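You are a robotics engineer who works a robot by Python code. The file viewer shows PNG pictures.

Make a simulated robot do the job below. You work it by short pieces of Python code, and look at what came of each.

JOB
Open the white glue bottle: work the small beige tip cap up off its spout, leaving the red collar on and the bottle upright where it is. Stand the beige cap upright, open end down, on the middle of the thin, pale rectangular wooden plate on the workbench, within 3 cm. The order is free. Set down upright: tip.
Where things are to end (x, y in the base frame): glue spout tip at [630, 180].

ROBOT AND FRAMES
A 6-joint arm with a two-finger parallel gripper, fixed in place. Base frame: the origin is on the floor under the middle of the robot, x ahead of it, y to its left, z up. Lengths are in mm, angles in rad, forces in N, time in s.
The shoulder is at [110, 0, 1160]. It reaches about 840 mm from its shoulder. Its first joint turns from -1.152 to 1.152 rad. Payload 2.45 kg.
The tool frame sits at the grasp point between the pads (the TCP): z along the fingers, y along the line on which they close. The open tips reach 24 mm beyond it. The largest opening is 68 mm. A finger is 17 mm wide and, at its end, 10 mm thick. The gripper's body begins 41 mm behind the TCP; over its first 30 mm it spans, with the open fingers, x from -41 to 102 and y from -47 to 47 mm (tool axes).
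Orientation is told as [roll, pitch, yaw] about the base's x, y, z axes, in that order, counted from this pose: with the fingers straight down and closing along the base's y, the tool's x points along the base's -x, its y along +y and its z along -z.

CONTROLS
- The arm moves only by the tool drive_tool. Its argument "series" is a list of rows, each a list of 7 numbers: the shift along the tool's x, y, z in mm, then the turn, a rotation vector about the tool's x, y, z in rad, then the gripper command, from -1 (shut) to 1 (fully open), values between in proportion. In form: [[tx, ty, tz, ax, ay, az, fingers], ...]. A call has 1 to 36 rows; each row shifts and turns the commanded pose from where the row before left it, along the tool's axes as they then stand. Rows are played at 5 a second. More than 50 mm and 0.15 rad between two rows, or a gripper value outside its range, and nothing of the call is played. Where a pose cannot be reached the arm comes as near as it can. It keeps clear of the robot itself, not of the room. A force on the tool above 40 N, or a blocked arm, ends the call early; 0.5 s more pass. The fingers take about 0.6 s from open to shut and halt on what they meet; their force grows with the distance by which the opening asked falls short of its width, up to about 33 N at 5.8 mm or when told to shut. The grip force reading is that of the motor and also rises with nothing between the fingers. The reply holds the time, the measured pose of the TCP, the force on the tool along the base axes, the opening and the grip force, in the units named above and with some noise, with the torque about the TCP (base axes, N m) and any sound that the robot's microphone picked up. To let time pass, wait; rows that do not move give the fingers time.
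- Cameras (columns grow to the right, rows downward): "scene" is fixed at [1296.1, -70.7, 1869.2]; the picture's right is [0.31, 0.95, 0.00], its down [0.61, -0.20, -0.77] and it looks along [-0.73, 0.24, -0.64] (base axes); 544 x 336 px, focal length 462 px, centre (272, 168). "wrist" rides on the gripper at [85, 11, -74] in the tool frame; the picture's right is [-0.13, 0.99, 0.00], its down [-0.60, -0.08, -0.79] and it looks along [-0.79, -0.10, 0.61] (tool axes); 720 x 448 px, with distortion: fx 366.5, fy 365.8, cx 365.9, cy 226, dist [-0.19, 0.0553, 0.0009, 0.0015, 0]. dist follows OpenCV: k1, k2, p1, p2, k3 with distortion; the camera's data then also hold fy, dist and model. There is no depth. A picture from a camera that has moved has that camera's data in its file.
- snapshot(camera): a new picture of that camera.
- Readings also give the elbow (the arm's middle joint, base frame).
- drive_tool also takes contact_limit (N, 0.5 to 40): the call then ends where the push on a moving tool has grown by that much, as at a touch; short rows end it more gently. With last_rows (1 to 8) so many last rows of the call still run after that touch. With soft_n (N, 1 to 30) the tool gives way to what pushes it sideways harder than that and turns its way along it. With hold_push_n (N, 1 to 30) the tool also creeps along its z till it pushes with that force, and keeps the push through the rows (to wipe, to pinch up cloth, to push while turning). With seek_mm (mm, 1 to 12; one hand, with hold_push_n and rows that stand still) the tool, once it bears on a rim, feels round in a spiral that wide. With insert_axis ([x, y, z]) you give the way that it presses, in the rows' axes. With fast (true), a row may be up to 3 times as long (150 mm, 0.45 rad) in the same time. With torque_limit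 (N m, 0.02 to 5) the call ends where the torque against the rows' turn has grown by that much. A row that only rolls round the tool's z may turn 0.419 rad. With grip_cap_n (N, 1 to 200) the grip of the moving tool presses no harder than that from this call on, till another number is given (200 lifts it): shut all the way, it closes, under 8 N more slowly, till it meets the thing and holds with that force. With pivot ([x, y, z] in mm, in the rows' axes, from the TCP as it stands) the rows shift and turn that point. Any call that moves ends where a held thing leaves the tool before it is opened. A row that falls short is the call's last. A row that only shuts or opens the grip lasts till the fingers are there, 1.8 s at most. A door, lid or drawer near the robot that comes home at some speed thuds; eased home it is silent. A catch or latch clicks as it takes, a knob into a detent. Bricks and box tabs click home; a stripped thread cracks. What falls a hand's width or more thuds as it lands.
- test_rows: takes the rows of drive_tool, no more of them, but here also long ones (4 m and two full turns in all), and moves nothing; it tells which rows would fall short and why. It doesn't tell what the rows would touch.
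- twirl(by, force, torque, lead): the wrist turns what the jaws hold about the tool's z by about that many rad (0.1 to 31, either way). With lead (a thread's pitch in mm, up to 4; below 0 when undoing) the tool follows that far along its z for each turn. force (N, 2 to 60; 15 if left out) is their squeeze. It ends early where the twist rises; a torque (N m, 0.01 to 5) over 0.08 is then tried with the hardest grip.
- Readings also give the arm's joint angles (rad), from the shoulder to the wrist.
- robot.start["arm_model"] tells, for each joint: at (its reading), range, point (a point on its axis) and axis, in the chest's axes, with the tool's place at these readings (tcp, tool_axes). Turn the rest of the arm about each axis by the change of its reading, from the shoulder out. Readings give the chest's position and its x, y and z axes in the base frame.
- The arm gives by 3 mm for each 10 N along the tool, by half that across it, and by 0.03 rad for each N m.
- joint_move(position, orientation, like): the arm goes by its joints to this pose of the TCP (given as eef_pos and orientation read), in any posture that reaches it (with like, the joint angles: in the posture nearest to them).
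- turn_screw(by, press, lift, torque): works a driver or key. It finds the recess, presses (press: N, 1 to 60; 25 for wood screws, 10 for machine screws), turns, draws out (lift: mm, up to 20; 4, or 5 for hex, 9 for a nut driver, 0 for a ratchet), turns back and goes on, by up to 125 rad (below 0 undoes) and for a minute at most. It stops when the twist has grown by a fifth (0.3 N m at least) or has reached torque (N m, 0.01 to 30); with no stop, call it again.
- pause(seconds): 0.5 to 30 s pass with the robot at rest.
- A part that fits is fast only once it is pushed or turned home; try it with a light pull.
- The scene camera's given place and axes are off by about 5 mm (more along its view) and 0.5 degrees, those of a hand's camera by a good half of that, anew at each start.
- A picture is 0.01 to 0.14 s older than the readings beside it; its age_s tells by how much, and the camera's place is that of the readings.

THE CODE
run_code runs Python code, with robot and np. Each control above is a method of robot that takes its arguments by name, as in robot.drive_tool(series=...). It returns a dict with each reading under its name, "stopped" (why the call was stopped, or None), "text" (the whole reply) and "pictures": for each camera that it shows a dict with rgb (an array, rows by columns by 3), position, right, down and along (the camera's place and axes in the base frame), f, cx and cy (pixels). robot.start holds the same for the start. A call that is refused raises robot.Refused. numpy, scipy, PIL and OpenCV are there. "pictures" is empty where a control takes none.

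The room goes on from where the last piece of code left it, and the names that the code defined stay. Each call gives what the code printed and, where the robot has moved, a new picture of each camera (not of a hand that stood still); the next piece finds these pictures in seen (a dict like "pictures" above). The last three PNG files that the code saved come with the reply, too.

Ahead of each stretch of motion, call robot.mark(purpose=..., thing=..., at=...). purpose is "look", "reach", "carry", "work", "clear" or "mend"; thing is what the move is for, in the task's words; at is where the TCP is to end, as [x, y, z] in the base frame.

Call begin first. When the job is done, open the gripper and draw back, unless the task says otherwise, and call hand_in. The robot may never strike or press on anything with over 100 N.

Request:
begin()

```text
The code runs in /workdir/runs/start0.
time: 0.0
eef_pos: [493.6, 97.4, 1323.6]
orientation: [0.0, -0.001, -0.001]
ft_force: [0.3, 0.0, 0.1]
torque: [-0.02, -0.05, 0.0]
gripper_width: 67.9
finger_force: 0.0
joint angles: [-0.25, 0.073, 0.0, 1.503, 0.0, 1.564, 0.251]
elbow: [162.3, 13.6, 1475.7]
chest position: [110.0, 0.8, 1160.5]
chest axes: [[1.0, 0.0, 0.0], [0.0, 1.0, 0.0], [0.0, 0.0, 1.0]]
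at 0 s; pictures: scene, wrist
```

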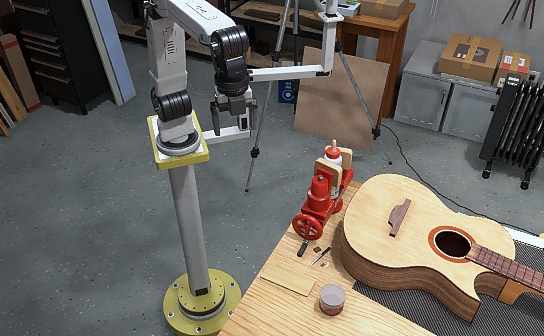

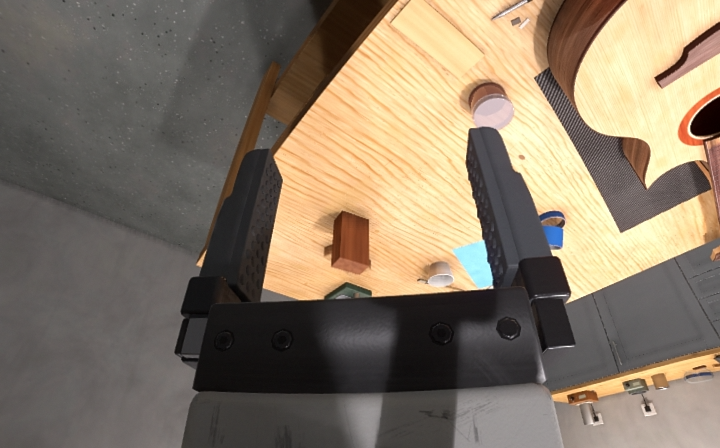

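```python
from PIL import Image
s=robot.start
for k,v in s.items():
    if k not in('pictures',): print(k,v)
for n,p in s['pictures'].items():
    print(n,{k:v for k,v in p.items() if k!='rgb'})
def crop(p,box,scale,name):
    im=Image.fromarray(np.asarray(p['rgb']).astype(np.uint8)).crop(box)
    im=im.resize((im.width*scale,im.height*scale),Image.BICUBIC); im.save(name)
crop(s['pictures']['scene'],(240,120,400,330),5,'a.png')
crop(s['pictures']['scene'],(300,130,370,200),12,'b.png')
crop(s['pictures']['wrist'],(360,0,560,140),5,'c.png')
```

```text
stopped None
text time: 0.0
eef_pos: [493.6, 97.4, 1323.6]
orientation: [0.0, -0.001, -0.001]
ft_force: [0.3, 0.0, 0.1]
torque: [-0.02, -0.05, 0.0]
gripper_width: 67.9
finger_force: 0.0
joint angles: [-0.25, 0.073, 0.0, 1.503, 0.0, 1.564, 0.251]
elbow: [162.3, 13.6, 1475.7]
chest position: [110.0, 0.8, 1160.5]
chest axes: [[1.0, 0.0, 0.0], [0.0, 1.0, 0.0], [0.0, 0.0, 1.0]]
time 0.0
eef_pos [493.6, 97.4, 1323.6]
orientation [0.0, -0.001, -0.001]
ft_force [0.3, 0.0, 0.1]
torque [-0.02, -0.05, 0.0]
gripper_width 67.9
finger_force 0.0
joint angles [-0.25, 0.073, 0.0, 1.503, 0.0, 1.564, 0.251]
elbow [162.3, 13.6, 1475.7]
chest position [110.0, 0.8, 1160.5]
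chest axes [[1.0, 0.0, 0.0], [0.0, 1.0, 0.0], [0.0, 0.0, 1.0]]
arm_model {'at': [-0.25011, 0.074, 0.0, 1.50325, -0.00017, 1.56312, 0.25063], 'range': [[-1.11701, 1.11701], [-0.31416, 2.70526], [0.0, 0.0], [0.03491, 2.56563], [-2.86234, 2.86234], [-2.00713, 2.00713], [-3.00197, 3.00197]], 'point': [[0.0, 0.0, -118.0], [0.0, 0.0, 0.0], [6.8, 1.7, 94.8], [50.4, 12.9, 313.8], [157.0, 40.1, 341.8], [383.1, 97.9, 340.3], [383.1, 97.9, 274.3]], 'axis': [[0.0, 0.0, -1.0], [-0.2475, 0.9689, 0.0], [0.0, 0.0, 0.0], [-0.2475, 0.9689, 0.0], [0.9689, 0.2475, -0.0065], [-0.2475, 0.9689, -0.0002], [0.0012, 0.0001, -1.0]], 'slides': [False, False, False, False, False, False, False], 'tcp': [383.3, 97.9, 163.3], 'tool_axes': [[-1.0, 0.0006, -0.0012], [0.0006, 1.0, 0.0001], [0.0012, 0.0001, -1.0]]}
scene {'position': array([1296.1,  -70.7, 1869.2]), 'right': array([0.3078, 0.9514, 0.    ]), 'down': array([ 0.6088, -0.197 , -0.7685]), 'along': array([-0.7312,  0.2366, -0.6398]), 'f': 461.6, 'cx': 272.0, 'cy': 168.0, 'age_s': 0.093}
wrist {'position': array([ 408.3,  109.5, 1396.5]), 'right': array([ 0.1284,  0.9917, -0.0013]), 'down': array([ 0.6022, -0.077 ,  0.7946]), 'along': array([ 0.788 , -0.1028, -0.6071]), 'f': 366.5, 'cx': 365.9, 'cy': 226.0, 'fy': 365.8, 'dist': array([-0.19  ,  0.0553,  0.0009,  0.0015,  0.    ]), 'model': 'radial', 'age_s': 0.04}
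at 0 s; pictures: a.png, b.png, c.png
```

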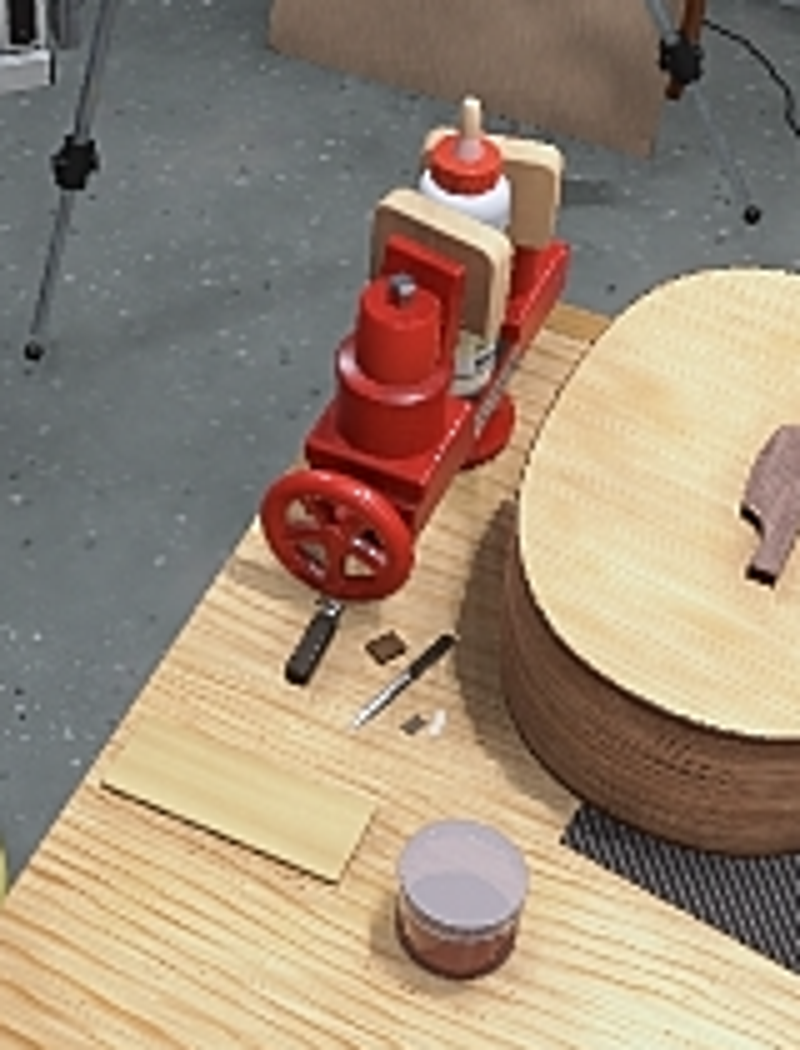

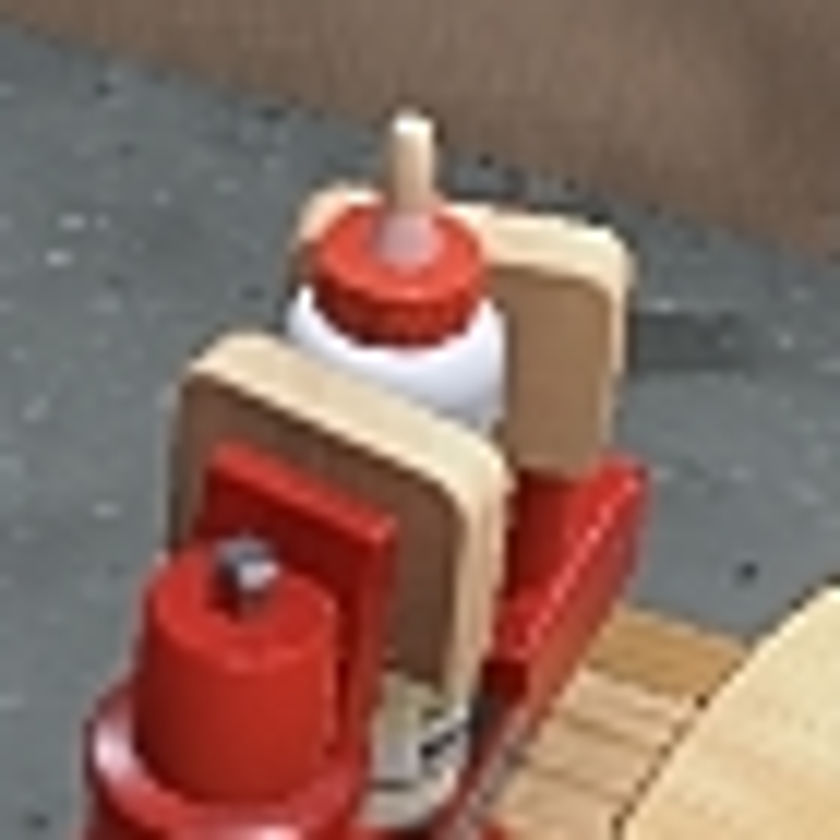

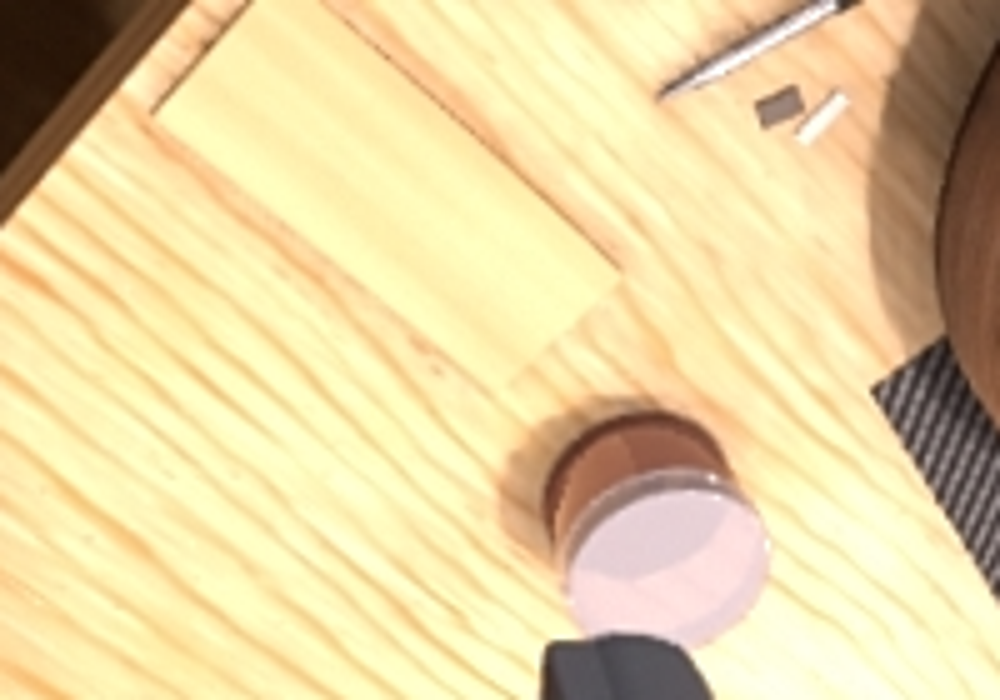

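```python
import cv2
def ray(p,u,v):
    if 'dist' in p:
        K=np.array([[p['f'],0,p['cx']],[0,p['fy'],p['cy']],[0,0,1.]])
        x,y=cv2.undistortPointsIter(np.array([[[u,v]]],float),K,np.array(p['dist'],float),None,None,(3,100,1e-9))[0,0]
    else: x,y=(u-p['cx'])/p['f'],(v-p['cy'])/p['f']
    d=x*np.array(p['right'])+y*np.array(p['down'])+np.array(p['along'])
    return np.array(p['position'],float),d/np.linalg.norm(d)
def proj(p,X):
    d=np.array(X,float)-p['position']; x,y=d@p['right']/(d@p['along']),d@p['down']/(d@p['along'])
    if 'dist' in p:
        k1,k2,p1,p2,k3=p['dist']; r=x*x+y*y; g=1+k1*r+k2*r*r
        x,y=x*g+2*p1*x*y+p2*(r+2*x*x),y*g+p1*(r+2*y*y)+2*p2*x*y
    return np.array([p['cx']+p['f']*x,p['cy']+p.get('fy',p['f'])*y])
def tri(*rs):
    A=sum(np.eye(3)-np.outer(d,d) for o,d in rs); b=sum((np.eye(3)-np.outer(d,d))@o for o,d in rs)
    X=np.linalg.solve(A,b); return X.round(1),[round(float(np.linalg.norm(np.cross(X-o,d))),1) for o,d in rs]
def atz(r,z): o,d=r; return (o+d*(z-o[2])/d[2]).round(1)
S=s['pictures']['scene'];W=s['pictures']['wrist']
def sp(x,y): return ray(S,240+x/5-.5,120+y/5-.5)
def wp(x,y): return ray(W,360+x/5-.5,y/5-.5)
for n,a,b in [('c1',(102,783),(152,113)),('c2',(338,881),(503,393)),('c3',(379,797),(622,270)),('knife',(353,727),(660,97)),('sq',(415,724),(779,107)),('mat',(562,840),(872,388)),('lid',(463,874),(667,565))]:
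    print(n,tri(sp(*a),wp(*b)))
r=ray(S,300+412/12-.5,130+122/12-.5)
for z in range(1000,1300,25): print(atz(r,z))
```

```text
c1 (array([603.5, 118. , 918.1]), [3.4, 3.4])
c2 (array([695.5, 210.6, 919.7]), [2.0, 2.0])
c3 (array([658.1, 244.3, 922.3]), [4.7, 4.7])
knife (array([610.6, 250.4, 918.2]), [3.7, 3.7])
sq (array([616.4, 283.3, 914.9]), [3.1, 3.1])
mat (array([704.8, 324.5, 914.6]), [3.2, 3.2])
lid (array([733.9, 255. , 957.2]), [3.0, 3.0])
[ 229.3  481.  1000. ]
[ 260.   465.1 1025. ]
[ 290.7  449.2 1050. ]
[ 321.4  433.4 1075. ]
[ 352.1  417.5 1100. ]
[ 382.7  401.6 1125. ]
[ 413.4  385.8 1150. ]
[ 444.1  369.9 1175. ]
[ 474.8  354.  1200. ]
[ 505.5  338.2 1225. ]
[ 536.2  322.3 1250. ]
[ 566.8  306.4 1275. ]
at 0 s; pictures: none, as the robot has not moved
```

```python
from scipy.spatial.transform import Rotation as Rot
R0=np.diag([-1.,1,-1])
def Rof(o): return Rot.from_euler('xyz',o).as_matrix()@R0
last=s
def gcmd(w): return float(np.clip(w/34-1,-1,1))
def rows_path(poses,grips,p0=None,Rs=None):
    p=np.array(last['eef_pos'] if p0 is None else p0,float); R=Rof(last['orientation']) if Rs is None else Rs
    out=[]
    for (q,Q),g in zip(poses,grips):
        out.append([*(R.T@(np.array(q)-p)),*Rot.from_matrix(R.T@Q).as_rotvec(),g]); p,R=np.array(q,float),Q
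    return [[float(x) for x in r] for r in out]
def rows_to(pos,ori,n,g0,g1=None,ease=True):
    g1=g0 if g1 is None else g1
    p=np.array(last['eef_pos'],float);R=Rof(last['orientation']);rv=Rot.from_matrix(R.T@Rof(ori)).as_rotvec()
    ts=np.arange(1,n+1)/n; ss=(1-np.cos(np.pi*ts))/2 if ease else ts
    return rows_path([(p+(np.array(pos)-p)*t,R@Rot.from_rotvec(rv*t).as_matrix()) for t in ss],[g0+(g1-g0)*t for t in ts])
def drive(rows,**k):
    global last
    last=robot.drive_tool(series=rows,**k); print(last['text']); return last
tgt=[385,350,1255]
rows=rows_to(tgt,[0,0,0.9],12,1,gcmd(40))
print(robot.test_rows(series=rows)['text'])
robot.mark(purpose='reach',thing='beige tip cap',at=tgt)
r1=drive(rows)
```

```text
every row is in reach
time: 2.8
eef_pos: [384.2, 349.9, 1254.8]
orientation: [-0.003, 0.0, 0.901]
ft_force: [0.1, 0.1, 0.2]
torque: [-0.03, -0.05, 0.01]
gripper_width: 40.6
finger_force: 0.0
joint angles: [-0.908, 0.237, 0.0, 1.503, -0.002, 1.401, 0.007]
elbow: [173.1, 80.7, 1462.0]
joints allow a turn about the tool's z of: [2.967, -2.967]
chest position: [110.0, 0.8, 1160.5]
chest axes: [[1.0, 0.0, 0.0], [0.0, 1.0, 0.0], [0.0, 0.0, 1.0]]
at 3 s; pictures: scene, wrist
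```

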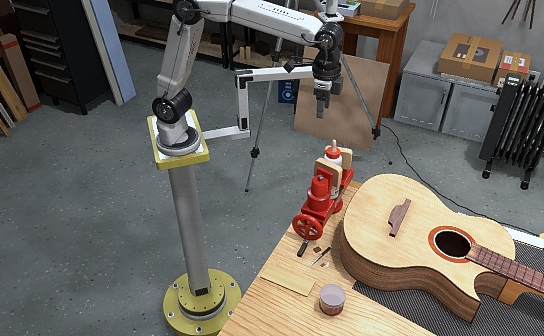

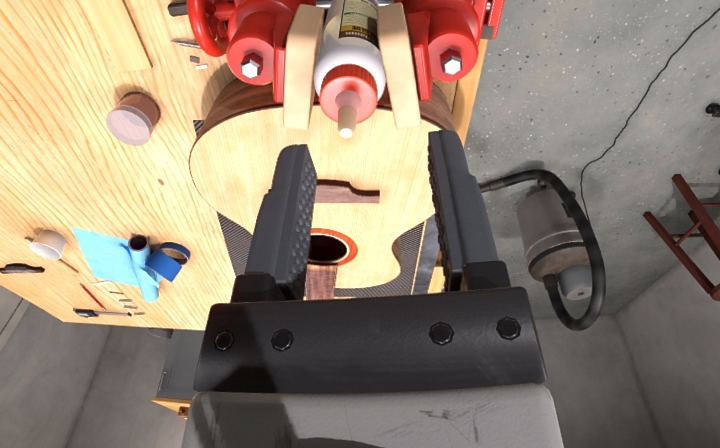

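```python
W1=seen['wrist'];S1=seen['scene']
print({k:v for k,v in W1.items() if k!='rgb'})
def avg(cam,n=6):
    ps=[robot.snapshot(camera=cam)['pictures'][cam] for i in range(n)]
    p=dict(ps[-1]); p['rgb']=np.mean([np.asarray(q['rgb'],float) for q in ps],0)
    for k in('position','right','down','along'): p[k]=np.mean([q[k] for q in ps],0)
    return p
W1=avg('wrist');S1=avg('scene')
print({k:v for k,v in W1.items() if k!='rgb'})
crop(W1,(305,55,395,150),10,'a.png')
crop(S1,(295,80,365,175),10,'b.png')
crop(W1,(250,110,510,310),4,'c.png')
```

```text
{'position': array([ 323.1,  291.3, 1328.4]), 'right': array([-0.6959,  0.718 , -0.0034]), 'down': array([0.4358, 0.4261, 0.7927]), 'along': array([ 0.5707,  0.5503, -0.6095]), 'f': 366.5, 'cx': 365.9, 'cy': 226.0, 'fy': 365.8, 'dist': array([-0.19  ,  0.0553,  0.0009,  0.0015,  0.    ]), 'model': 'radial', 'age_s': 0.03}
{'position': array([ 323.1,  291.3, 1328.4]), 'right': array([-0.6959,  0.718 , -0.0034]), 'down': array([0.4358, 0.4261, 0.7927]), 'along': array([ 0.5707,  0.5503, -0.6095]), 'f': 366.5, 'cx': 365.9, 'cy': 226.0, 'fy': 365.8, 'dist': array([-0.19  ,  0.0553,  0.0009,  0.0015,  0.    ]), 'model': 'radial', 'age_s': 0.03}
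at 3 s; pictures: a.png, b.png, c.png
```

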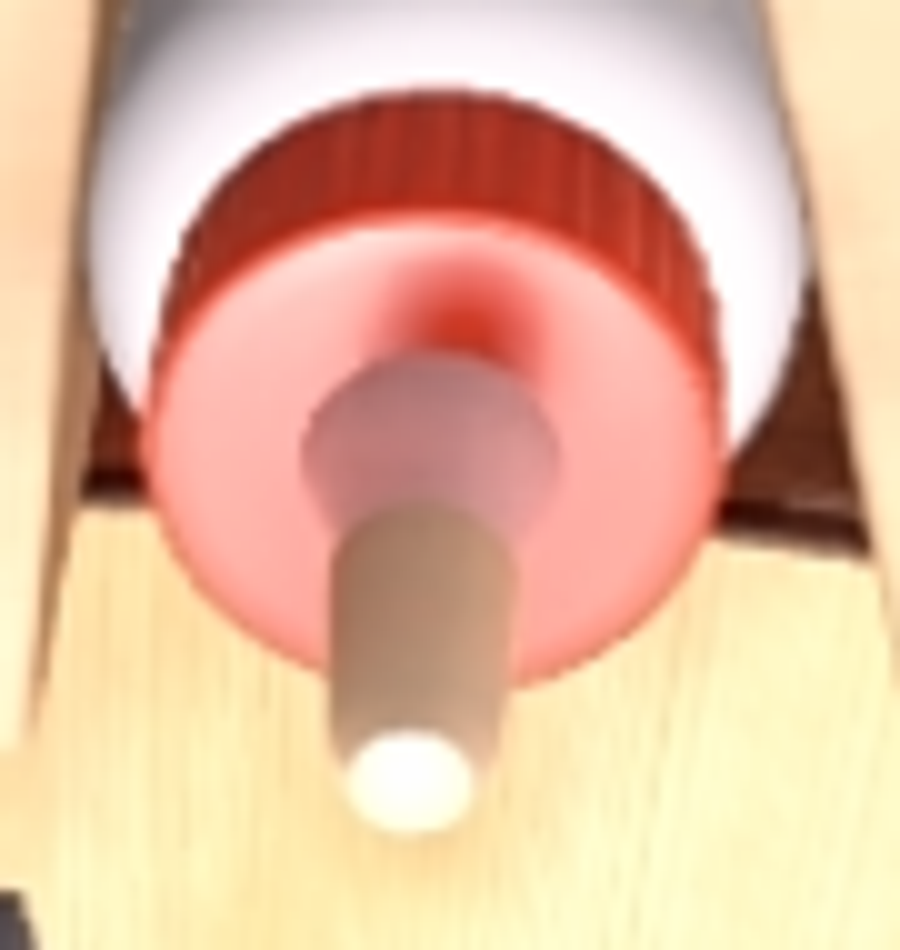

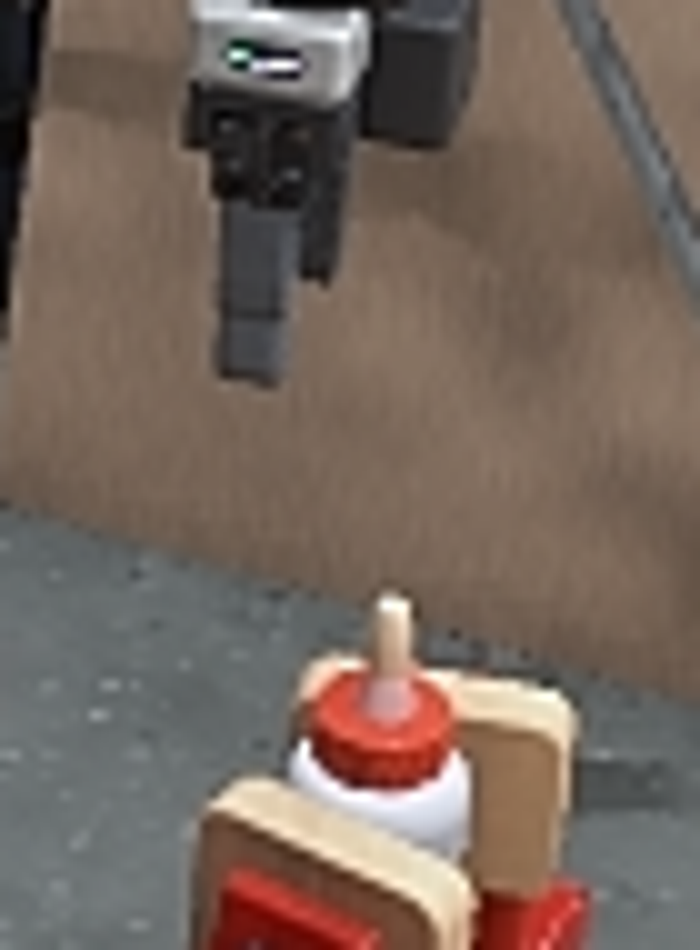

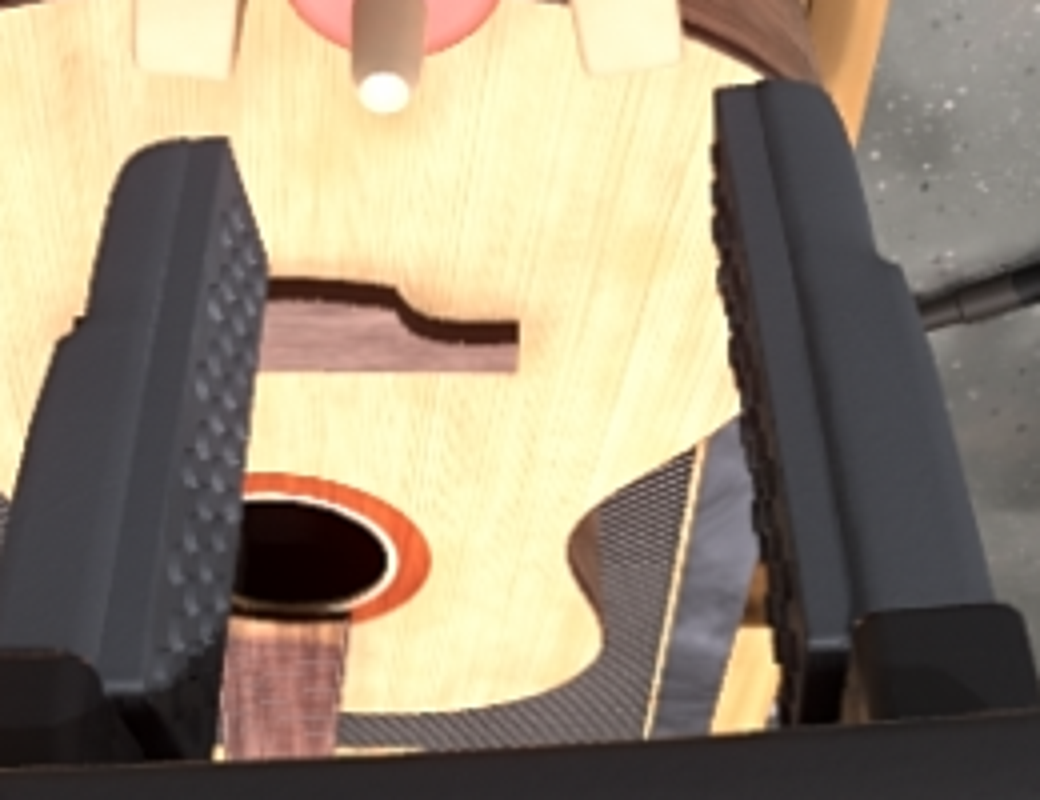

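```python
def w1(x,y): return ray(W1,305+x/10-.5,55+y/10-.5)
def s1(x,y): return ray(S1,295+x/10-.5,80+y/10-.5)
print('top',tri(w1(411,780),s1(394,605)))
print('collar top',tri(w1(433,452),s1(385,707)))
p=np.array(last['eef_pos']);R=Rof(last['orientation'])
for t in [(8.5,-20.3,24),(-8.5,-20.3,24),(8.5,20.3,24),(-8.5,20.3,24),(0,-28,24),(0,-30,22)]:
    X=p+R@np.array(t); print(t,((proj(S1,X)+.5-[295,80])*10).round(),((proj(W1,X)+.5-[250,110])*4).round())
# wrist-wrist on the bench
crop(W1,(70,0,230,150),6,'a.png')
crop(W1,(200,0,520,150),3,'b.png')
```

```text
top (array([ 427.2,  376.9, 1159.1]), [2.3, 2.3])
collar top (array([ 427. ,  377. , 1125.6]), [2.7, 2.7])
(8.5, -20.3, 24) [190. 340.] [213. 121.]
(-8.5, -20.3, 24) [255. 353.] [260. 262.]
(8.5, 20.3, 24) [234. 260.] [696.  70.]
(-8.5, 20.3, 24) [298. 272.] [699. 220.]
(0, -28, 24) [213. 363.] [155. 204.]
(0, -30, 22) [212. 360.] [130. 222.]
at 3 s; pictures: a.png, b.png
```

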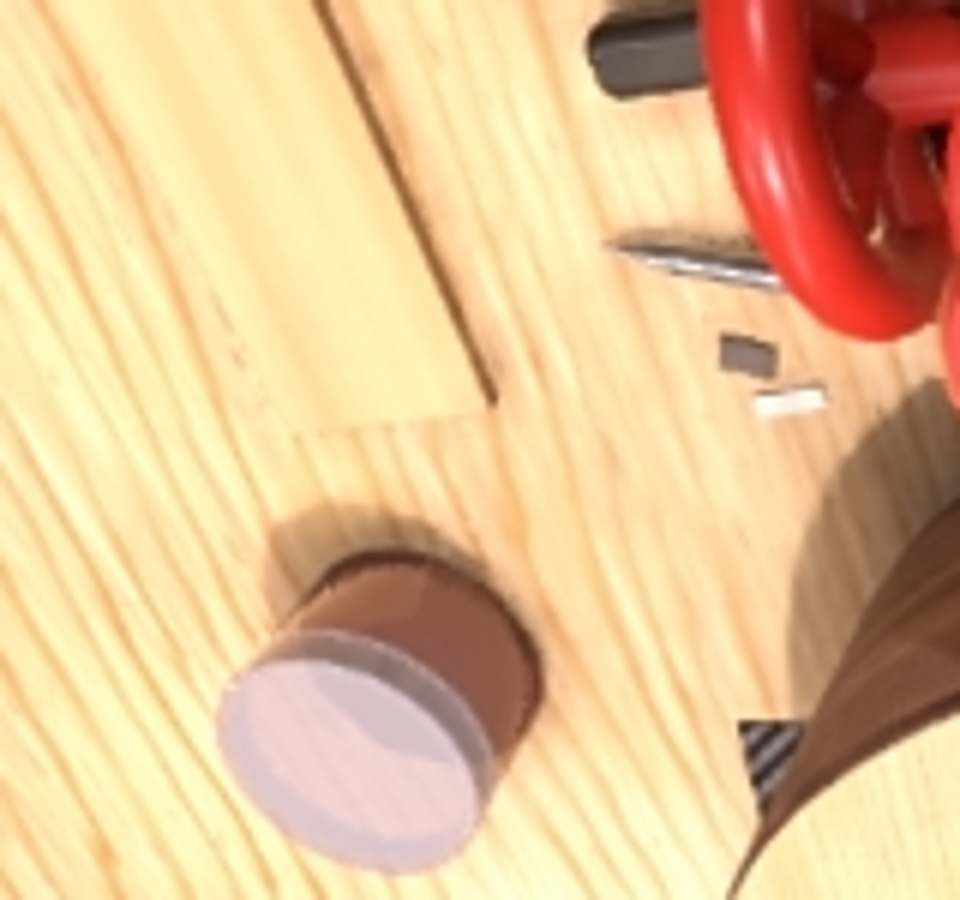

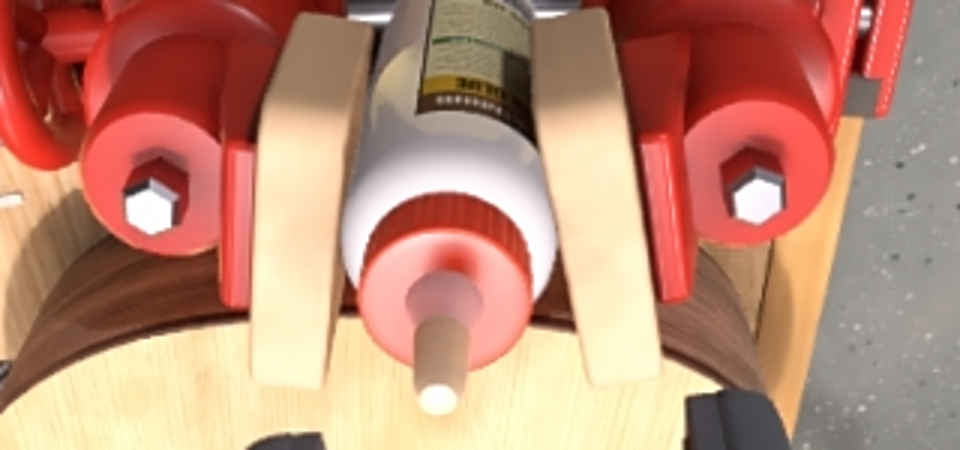

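```python
crop(S,(205,85,275,150),12,'a.png')
crop(W1,(270,120,470,190),6,'b.png')
from scipy.optimize import least_squares
P0=(np.array(s['eef_pos']),Rof(s['orientation']));P1=(np.array(r1['eef_pos']),Rof(r1['orientation']))
def corr(p,x):
    q=dict(p);C=np.array([p['right'],p['down'],p['along']]).T
    q['position']=np.array(p['position'])+C@x[:3]; C2=C@Rot.from_rotvec(x[3:6]).as_matrix()
    q['right'],q['down'],q['along']=C2.T; return q
def px(o,sc,x,y): return np.array([o[0]+x/sc-.5,o[1]+y/sc-.5])
fS=lambda x,y:('S',S,px((240,120),5,x,y)); fW=lambda x,y:('W',W,px((360,0),5,x,y)); fW1=lambda x,y:('W',W1,px((70,0),6,x,y))
obs={'c1':[fS(102,783),fW(152,113)],'c2':[fS(338,879),fW(503,393),fW1(297,437)],'c3':[fS(379,797),fW(620,272),fW1(488,407)],
'knife':[fS(353,727),fW(660,97),fW1(608,245)],'sq':[fS(415,724),fW(779,107),fW1(748,357)],'wh':[fS(437,722),fW(822,117),fW1(790,402)],'mat':[fS(562,840),fW(872,388),fW1(739,721)],'lid':[fS(463,874),fW(667,570),fW1(349,765)],
'top':[('S',S1,px((295,80),10,394,605)),('W',W1,px((305,55),10,411,780))],
'collar':[('S',S1,px((295,80),10,385,707)),('W',W1,px((305,55),10,433,452))],
'bolt':[('S',S,px((300,130),12,247,557)),('W',W1,px((200,0),3,149,213))]}
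known=[('S',S1,px((295,80),10,248,381),P1,(0,-28,24),.7)]
def solve():
    names=list(obs); X0=np.concatenate([np.zeros(12),[7.5]]+[tri(*[ray(p,*u) for c,p,u in obs[n]])[0] for n in names])
    def res(x):
        cs={'S':x[:6],'W':x[6:12]}; hw=x[12]
        r=[x[:3]/[5,5,8],x[3:6]/.009,x[6:9]/2.5,x[9:12]/.005,[(hw-8)/1.]]
        for i,n in enumerate(names):
            for c,p,u in obs[n]: r.append((proj(corr(p,cs[c]),x[13+3*i:16+3*i])-u)/(.4 if c=='S' else .8))
        for c,p,u,P,t,sg in known: r.append((proj(corr(p,cs[c]),P[0]+P[1]@np.array(t))-u)/sg)
        for u,t in [((228,138),(hw,-20.3,24)),((268,262),(-hw,-20.3,24)),((715,90),(hw,20.3,24))]:
            r.append((proj(corr(W1,cs['W']),P1[0]+P1[1]@np.array(t))-px((250,110),4,*u))/1.5)
        return np.concatenate(r)
    o=least_squares(res,X0); x=o.x; sd=np.sqrt(np.diag(np.linalg.inv(o.jac.T@o.jac)))
    print('cost',o.cost,len(o.fun),x[:13].round(4))
    for i,n in enumerate(names): print(n,x[13+3*i:16+3*i].round(1),sd[13+3*i:16+3*i].round(1))
    print(o.fun.round(1))
    return x
x=solve()
for t in [(0,-34,24),(0,34,24),(0,-39,24),(0,39,24)]:
    print(t,((proj(corr(S,x[:6]),P0[0]+P0[1]@np.array(t))+.5-[205,85])*12).round())
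```

```text
cost 7.692694332942447 79 [-1.3649e+00 -7.4690e-01  5.1960e-01  2.8000e-03 -6.3000e-03  3.0000e-03
 -1.4155e+00 -5.7700e-01 -1.1170e-01  1.3000e-03  1.7000e-03 -9.0000e-04
  7.5395e+00]
c1 [599.3 113.4 922.7] [2.1 1.4 2.8]
c2 [689.9 205.8 924.3] [2.4 1.7 2.4]
c3 [653.4 238.6 927. ] [2.2 1.6 2.4]
knife [605.9 244.4 923.2] [2.  1.5 2.4]
sq [611.7 277.4 920. ] [2.  1.6 2.4]
wh [614.6 288.8 920.8] [2.1 1.6 2.4]
mat [699.4 318.  919.3] [2.4 2.  2.3]
lid [729.5 249.3 962.6] [2.5 1.8 2.2]
top [ 423.5  370.5 1163.6] [1.1 1.  1.6]
collar [ 423.6  370.6 1130.4] [1.1 1.  1.7]
bolt [ 470.8  317.8 1094.2] [1.3 0.9 1.7]
[-0.3 -0.1  0.1  0.3 -0.7  0.3 -0.6 -0.2 -0.   0.3  0.3 -0.2 -0.5  0.5
 -0.1 -0.5 -0.   1.3 -0.3 -0.9 -0.3 -0.4 -0.3 -1.5  0.7  1.6 -0.1 -0.1
  0.3 -0.7  0.2  0.2 -0.2  0.1  0.5  0.1  0.1  0.2 -0.1 -0.2 -0.1  0.6
 -0.1 -0.1 -0.1 -0.4 -0.3 -0.6  0.1 -0.2  0.3  0.7  0.5 -0.1 -0.1 -0.3
  0.5  0.4 -0.2 -0.   0.   0.   0.  -0.2  0.1  0.1  0.1  0.6 -0.1 -0.2
 -0.2 -0.2 -0.6  0.4  0.   0.3  0.1 -0.7 -0.2]
(0, -34, 24) [179. 588.]
(0, 34, 24) [548. 520.]
(0, -39, 24) [151. 594.]
(0, 39, 24) [574. 515.]
at 3 s; pictures: a.png, b.png
```

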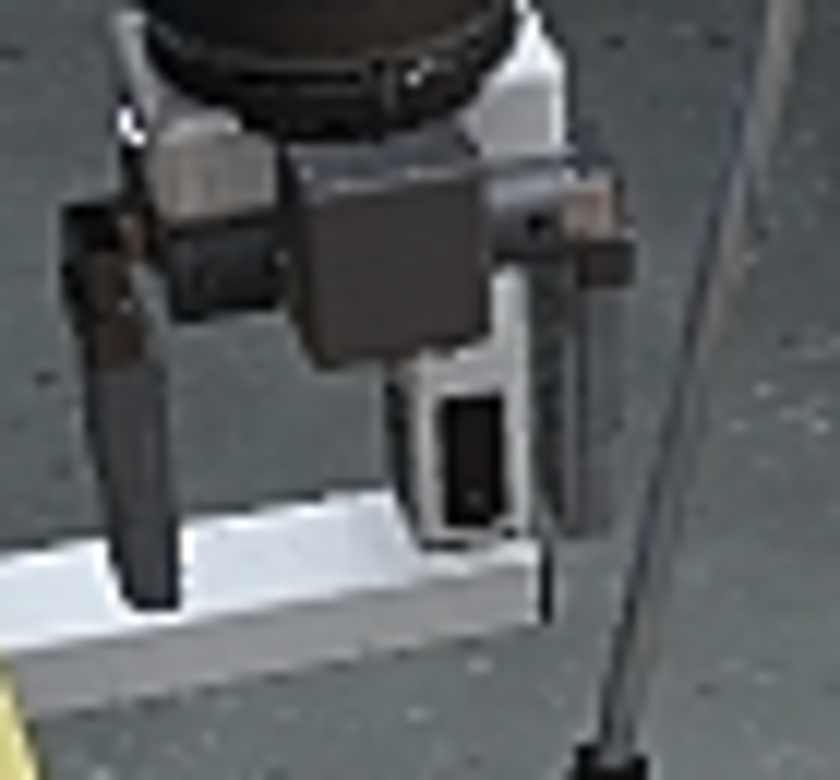

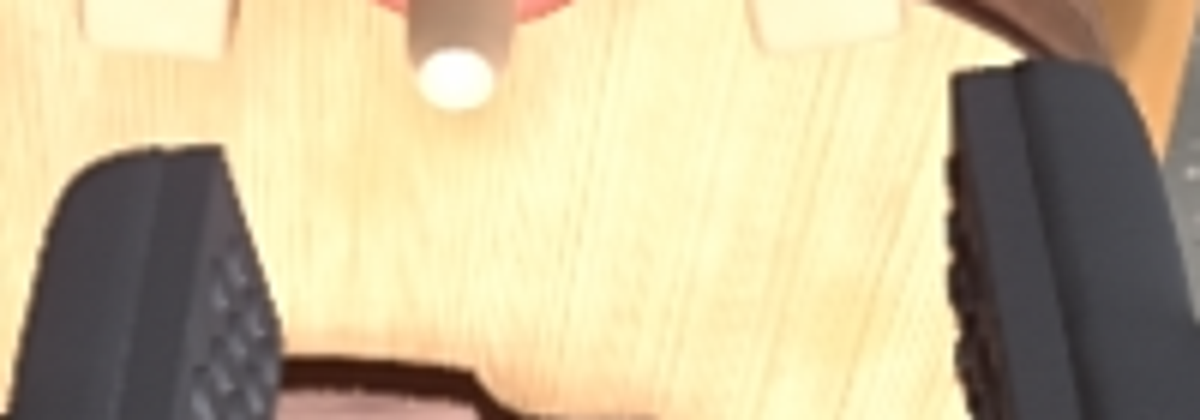

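```python
Wc=corr(W1,x[6:12])
c=np.array([423.5,370.5]); u=(Wc['position'][:2]-c);u/=np.linalg.norm(u); v=np.array([-u[1],u[0]])
for z in (1140,1142,1144,1146):
    print(z,[((proj(Wc,[*(c+d*5.7),z])+.5-[305,55])*10).round() for d in (u,v,-v)])
tgt=[423.5,370.5,1198]
robot.mark(purpose='reach',thing='beige tip cap',at=tgt)
r2=drive(rows_to(tgt,[0,0,0.9],6,gcmd(40),gcmd(30)))
W2=avg('wrist');S2=avg('scene');P2=(np.array(r2['eef_pos']),Rof(r2['orientation']))
crop(W2,(290,50,460,200),6,'a.png')
crop(S2,(300,100,370,175),12,'b.png')
```

```text
1140 [array([433., 458.]), array([333., 531.]), array([522., 545.])]
1142 [array([432., 477.]), array([331., 550.]), array([521., 564.])]
1144 [array([431., 496.]), array([329., 569.]), array([521., 583.])]
1146 [array([429., 515.]), array([327., 589.]), array([520., 603.])]
time: 4.5
eef_pos: [425.5, 372.5, 1195.6]
orientation: [-0.003, 0.002, 0.901]
ft_force: [0.2, -0.3, -0.2]
torque: [-0.02, 0.0, 0.01]
gripper_width: 30.3
finger_force: 0.0
joint angles: [-0.869, 0.4, 0.0, 1.449, -0.002, 1.295, -0.031]
elbow: [206.5, 115.5, 1439.3]
joints allow a turn about the tool's z of: [2.967, -2.967]
chest position: [110.0, 0.8, 1160.5]
chest axes: [[1.0, 0.0, 0.0], [0.0, 1.0, 0.0], [0.0, 0.0, 1.0]]
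at 5 s; pictures: scene, wrist, a.png, b.png
```

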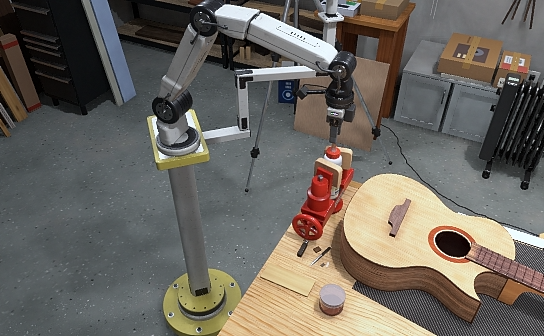

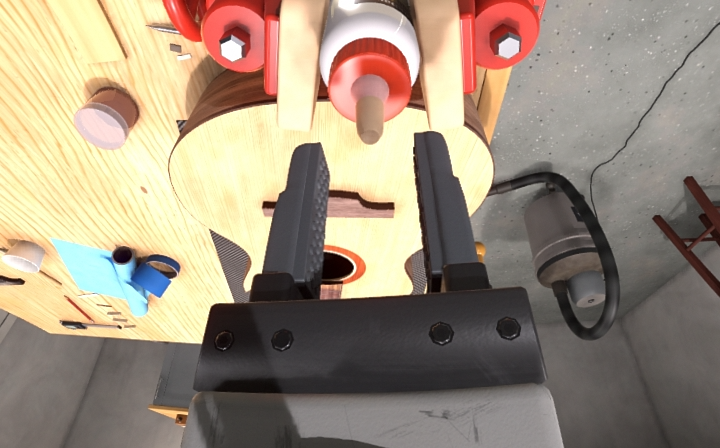

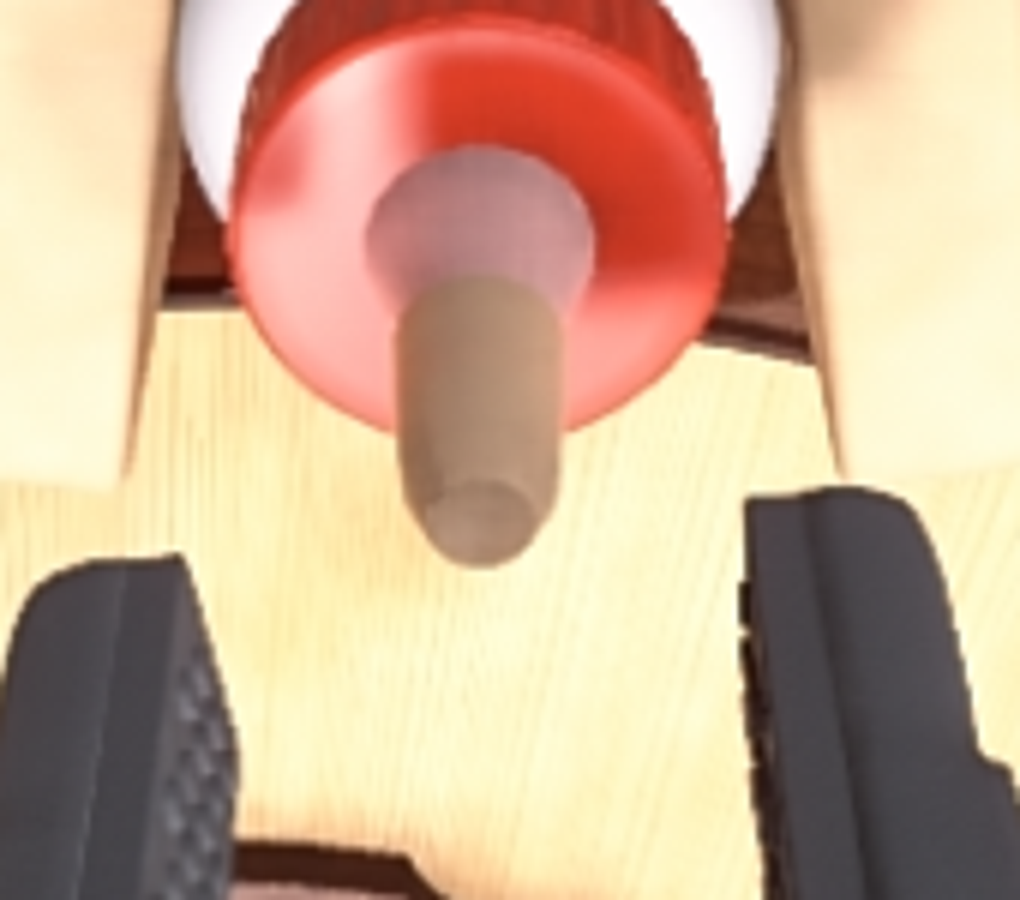

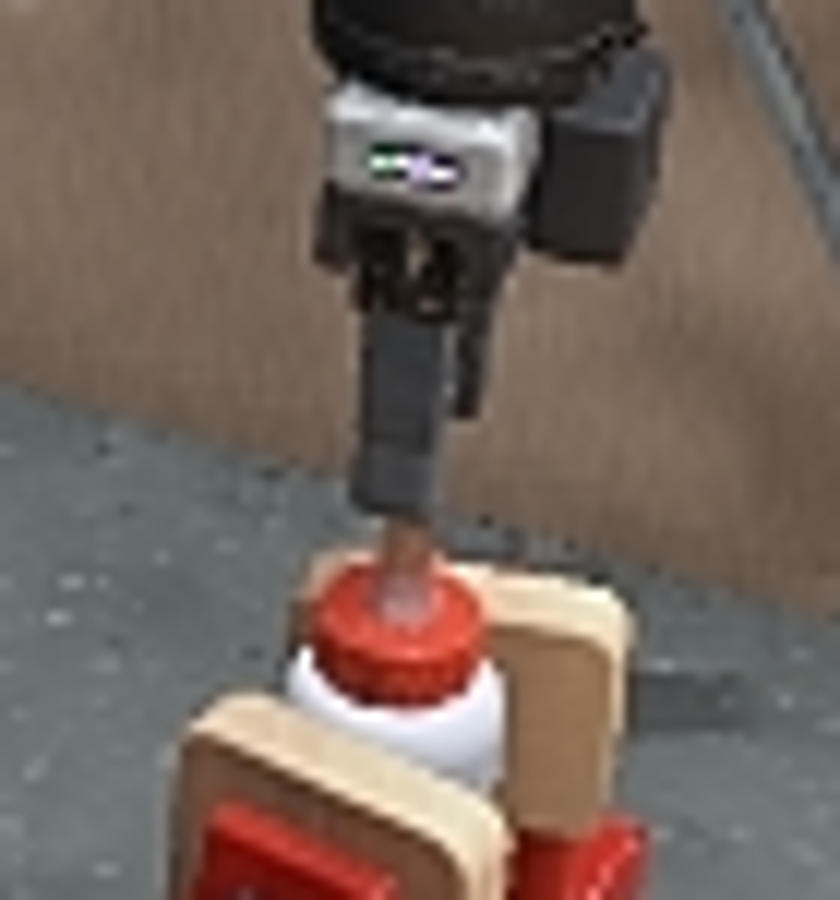

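```python
q=robot.snapshot(camera='wrist'); print(q['text'], list(q))
print(W2['position'],r2['pictures']['wrist']['position'],seen['wrist']['position'])
for Wk,P in((W,P0),(W1,P1),(W2,P2)): print(P[1].T@(Wk['position']-P[0]))
```

```text
taken ['stopped', 'text', 'taken', 'pictures']
Traceback (most recent call last):
  File "code8", line 3, in <module>
    print(W2['position'],r2['pictures']['wrist']['position'],seen['wrist']['position'])
                         ~~~~~~~~~~~~~~^^^^^^^^^
KeyError: 'wrist'
at 5 s; pictures: none, as the robot has not moved
```

```python
print(W2['position'],seen['wrist']['position'],q['pictures']['wrist']['position'])
for Wk,P in((W,P0),(W1,P1),(W2,P2)): print(P[1].T@(Wk['position']-P[0]), Rot.from_matrix(P[1].T@np.array([Wk['right'],Wk['down'],Wk['along']]).T).as_rotvec())
crop(W2,(60,0,220,160),6,'a.png')
crop(W2,(200,0,540,150),3,'b.png')
```

```text
[ 364.3  312.2 1271.7] [ 364.3  312.2 1271.7] [ 364.3  312.2 1271.7]
[ 85.2391147   12.01469396 -72.98527559] [-0.67902602 -0.77403886  1.5649912 ]
[ 83.8718491   11.29795613 -73.63422517] [-0.67705017 -0.77291895  1.56928022]
[ 85.41867291  10.31396264 -75.96059829] [-0.67767774 -0.7714137   1.56879201]
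at 5 s; pictures: a.png, b.png
```

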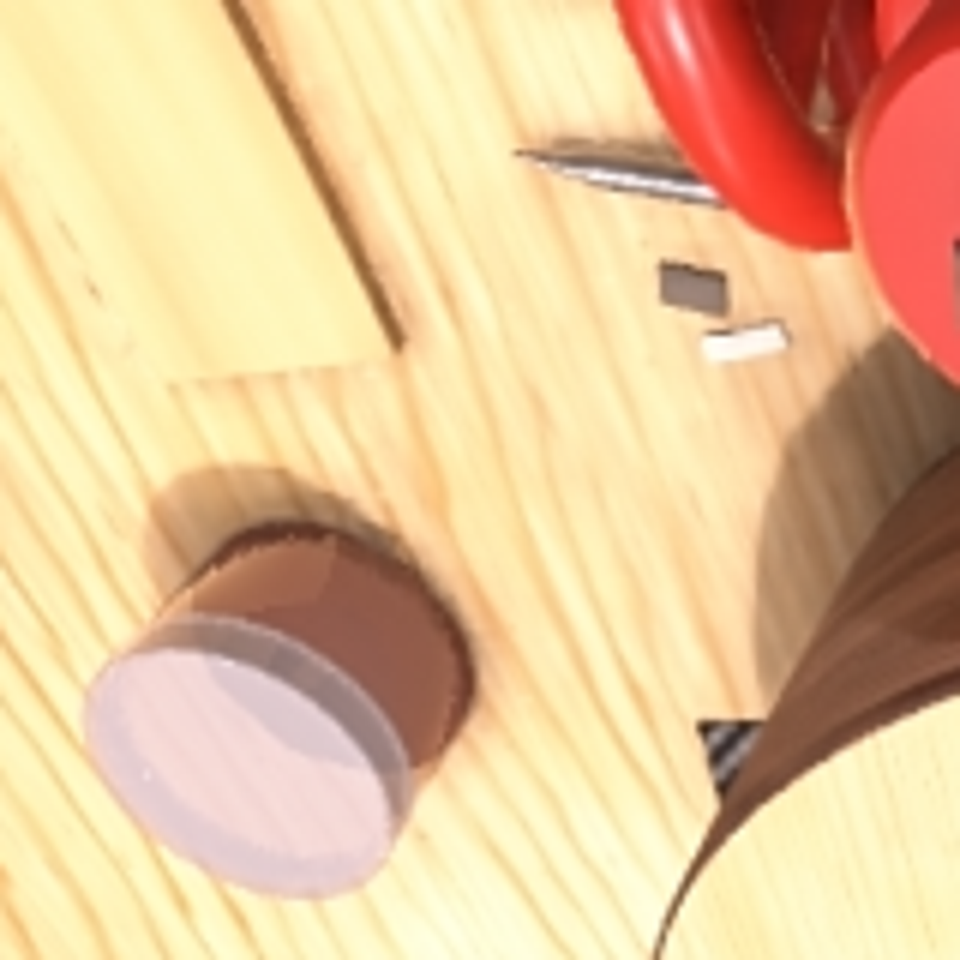

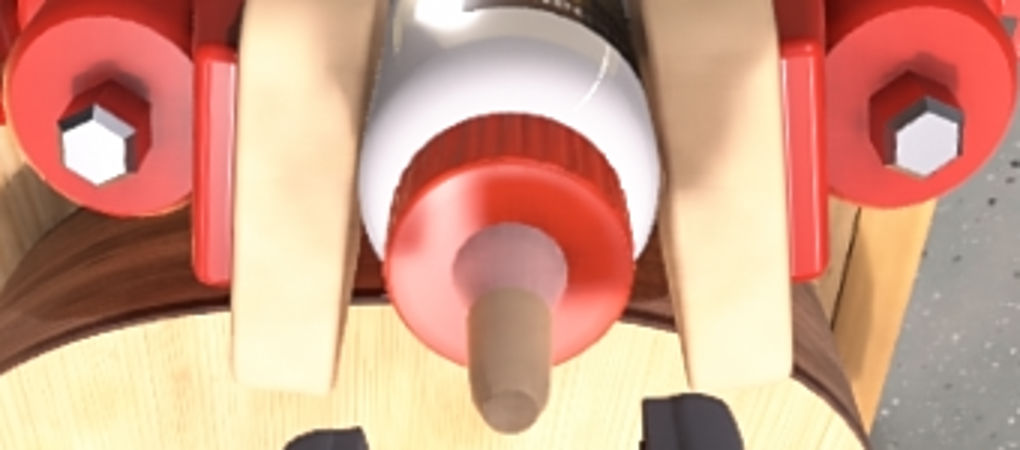

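```python
Tc=np.array([84.9,11.1,-74.1]); Rc=Rot.from_rotvec([-0.6779,-0.7728,1.5677]).as_matrix()
def tcp(Wk):
    R=np.array([Wk['right'],Wk['down'],Wk['along']]).T@Rc.T; R=Rot.from_matrix(R).as_matrix()
    return np.array(Wk['position'])-R@Tc,R
def ori(R): return Rot.from_matrix(R@R0.T).as_euler('xyz')
P0,P1,P2=tcp(W),tcp(W1),tcp(W2)
for P in(P0,P1,P2): print(P[0].round(1),ori(P[1]).round(4))
fW2=lambda x,y:('W',W2,px((60,0),6,x,y))
for n,a in dict(c2=(168,385),c3=(391,353),knife=(514,153),sq=(693,288),wh=(745,342),mat=(697,721),lid=(240,773)).items(): obs[n].append(fW2(*a))
obs['top'].append(('W',W2,px((290,50),6,478,524)))
obs['collar'].append(('W',W2,px((290,50),6,480,238)))
obs['bolt'].append(('W',W2,px((200,0),3,95,152)))
obs['bolt2']=[('W',W1,px((200,0),3,757,202)),('W',W2,px((200,0),3,926,143))]
known=[('S',S1,px((295,80),10,248,381),P1,(0,-28,24),.7),('S',S2,px((300,100),12,391,512),P2,(0,-23,24),.7),('S',S,px((205,85),12,150,608),P0,(-7.5,-38,24),.7)]
x=solve()
Wc=corr(W2,x[6:12])
```

```text
[ 493.4   98.4 1322.6] [-0.0012 -0.0027  0.0009]
[ 384.7  350.7 1254.3] [-2.900e-03  6.000e-04  8.995e-01]
[ 425.7  371.6 1197.4] [-0.002   0.0031  0.9006]
cost 18.043477341428805 107 [ 9.9140e-01 -1.8240e-01 -1.0500e-01  1.9000e-03 -6.9000e-03  4.1000e-03
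 -8.7740e-01 -9.1300e-01 -1.8931e+00 -6.0000e-03  1.0000e-04 -5.0000e-04
  7.7746e+00]
c1 [602.  113.5 923.1] [1.5 1.1 2.2]
c2 [692.9 206.1 925. ] [1.6 1.2 1.8]
c3 [656.4 239.1 927.4] [1.5 1.1 1.8]
knife [608.6 244.4 923.8] [1.4 1.  1.8]
sq [614.6 278.  920. ] [1.4 1.  1.8]
wh [617.5 289.7 920.8] [1.4 1.1 1.8]
mat [702.7 318.2 920.4] [1.7 1.3 1.8]
lid [732.7 249.4 963.8] [1.7 1.2 1.7]
top [ 425.6  372.  1162.6] [0.8 0.8 1.2]
collar [ 425.5  372.1 1129.1] [0.8 0.7 1.4]
bolt [ 472.8  318.4 1093.2] [0.9 0.6 1.3]
bolt2 [ 372.2  420.1 1092.2] [0.8 2.5 4.2]
[ 0.2 -0.  -0.   0.2 -0.8  0.5 -0.4 -0.4 -0.8 -1.2  0.  -0.1 -0.2  0.
 -0.  -0.  -0.   1.2 -0.1 -0.7 -0.5 -0.5  0.2 -0.1 -0.3 -1.4  0.8  1.9
 -0.2 -0.2  0.8 -0.2 -0.5 -1.1  0.1  0.  -0.1 -0.8  0.8  1.1 -0.   0.3
  0.2  0.4 -0.2 -0.4  0.2 -0.1 -0.4  1.   0.   0.3 -0.2 -0.4  0.  -0.4
 -0.6 -0.5 -0.  -0.2  0.4  0.   0.5  0.6 -0.2 -0.1 -0.2 -0.3  0.6  0.2
  0.3  0.3 -0.5  0.2  0.  -0.8  1.2  0.5 -0.9  0.   0.1 -0.4  1.   0.3
 -0.7  0.1 -0.  -0.3  0.4  0.2 -0.3  0.   0.1 -0.  -0.1 -0.8 -1.2 -0.4
 -0.7  1.3  0.5  0.8 -0.   0.8  0.2 -1.9  0. ]
at 5 s; pictures: none, as the robot has not moved
```

```python
def sync():
    global last
    Wk=robot.snapshot(camera='wrist')['pictures']['wrist']; p,R=tcp(Wk)
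    last=dict(last); last['eef_pos']=p; last['orientation']=ori(R); print('tcp',p.round(1),ori(R).round(4)); return p,R
sync()
tgt=[425.5,371.9,1171]
robot.mark(purpose='reach',thing='beige tip cap',at=tgt)
r3=drive(rows_to(tgt,[0,0,0.9],5,gcmd(30),gcmd(22)),contact_limit=5)
W3=avg('wrist');S3=avg('scene');P3=sync()
crop(W3,(290,80,460,230),6,'a.png')
crop(S3,(300,100,370,175),12,'b.png')
```

```text
tcp [ 425.7  371.6 1197.4] [-0.002   0.0031  0.9006]
time: 6.2
eef_pos: [422.3, 370.0, 1170.7]
orientation: [0.003, -0.005, 0.901]
ft_force: [-1.0, -0.2, -0.2]
torque: [0.0, 0.0, -0.02]
gripper_width: 21.5
finger_force: 0.1
joint angles: [-0.869, 0.41, 0.0, 1.511, 0.002, 1.215, -0.033]
elbow: [209.0, 117.7, 1438.9]
joints allow a turn about the tool's z of: [2.967, -2.967]
chest position: [110.0, 0.8, 1160.5]
chest axes: [[1.0, 0.0, 0.0], [0.0, 1.0, 0.0], [0.0, 0.0, 1.0]]
tcp [ 423.   371.2 1171.2] [ 0.0028 -0.0058  0.9005]
at 6 s; pictures: scene, wrist, a.png, b.png
```

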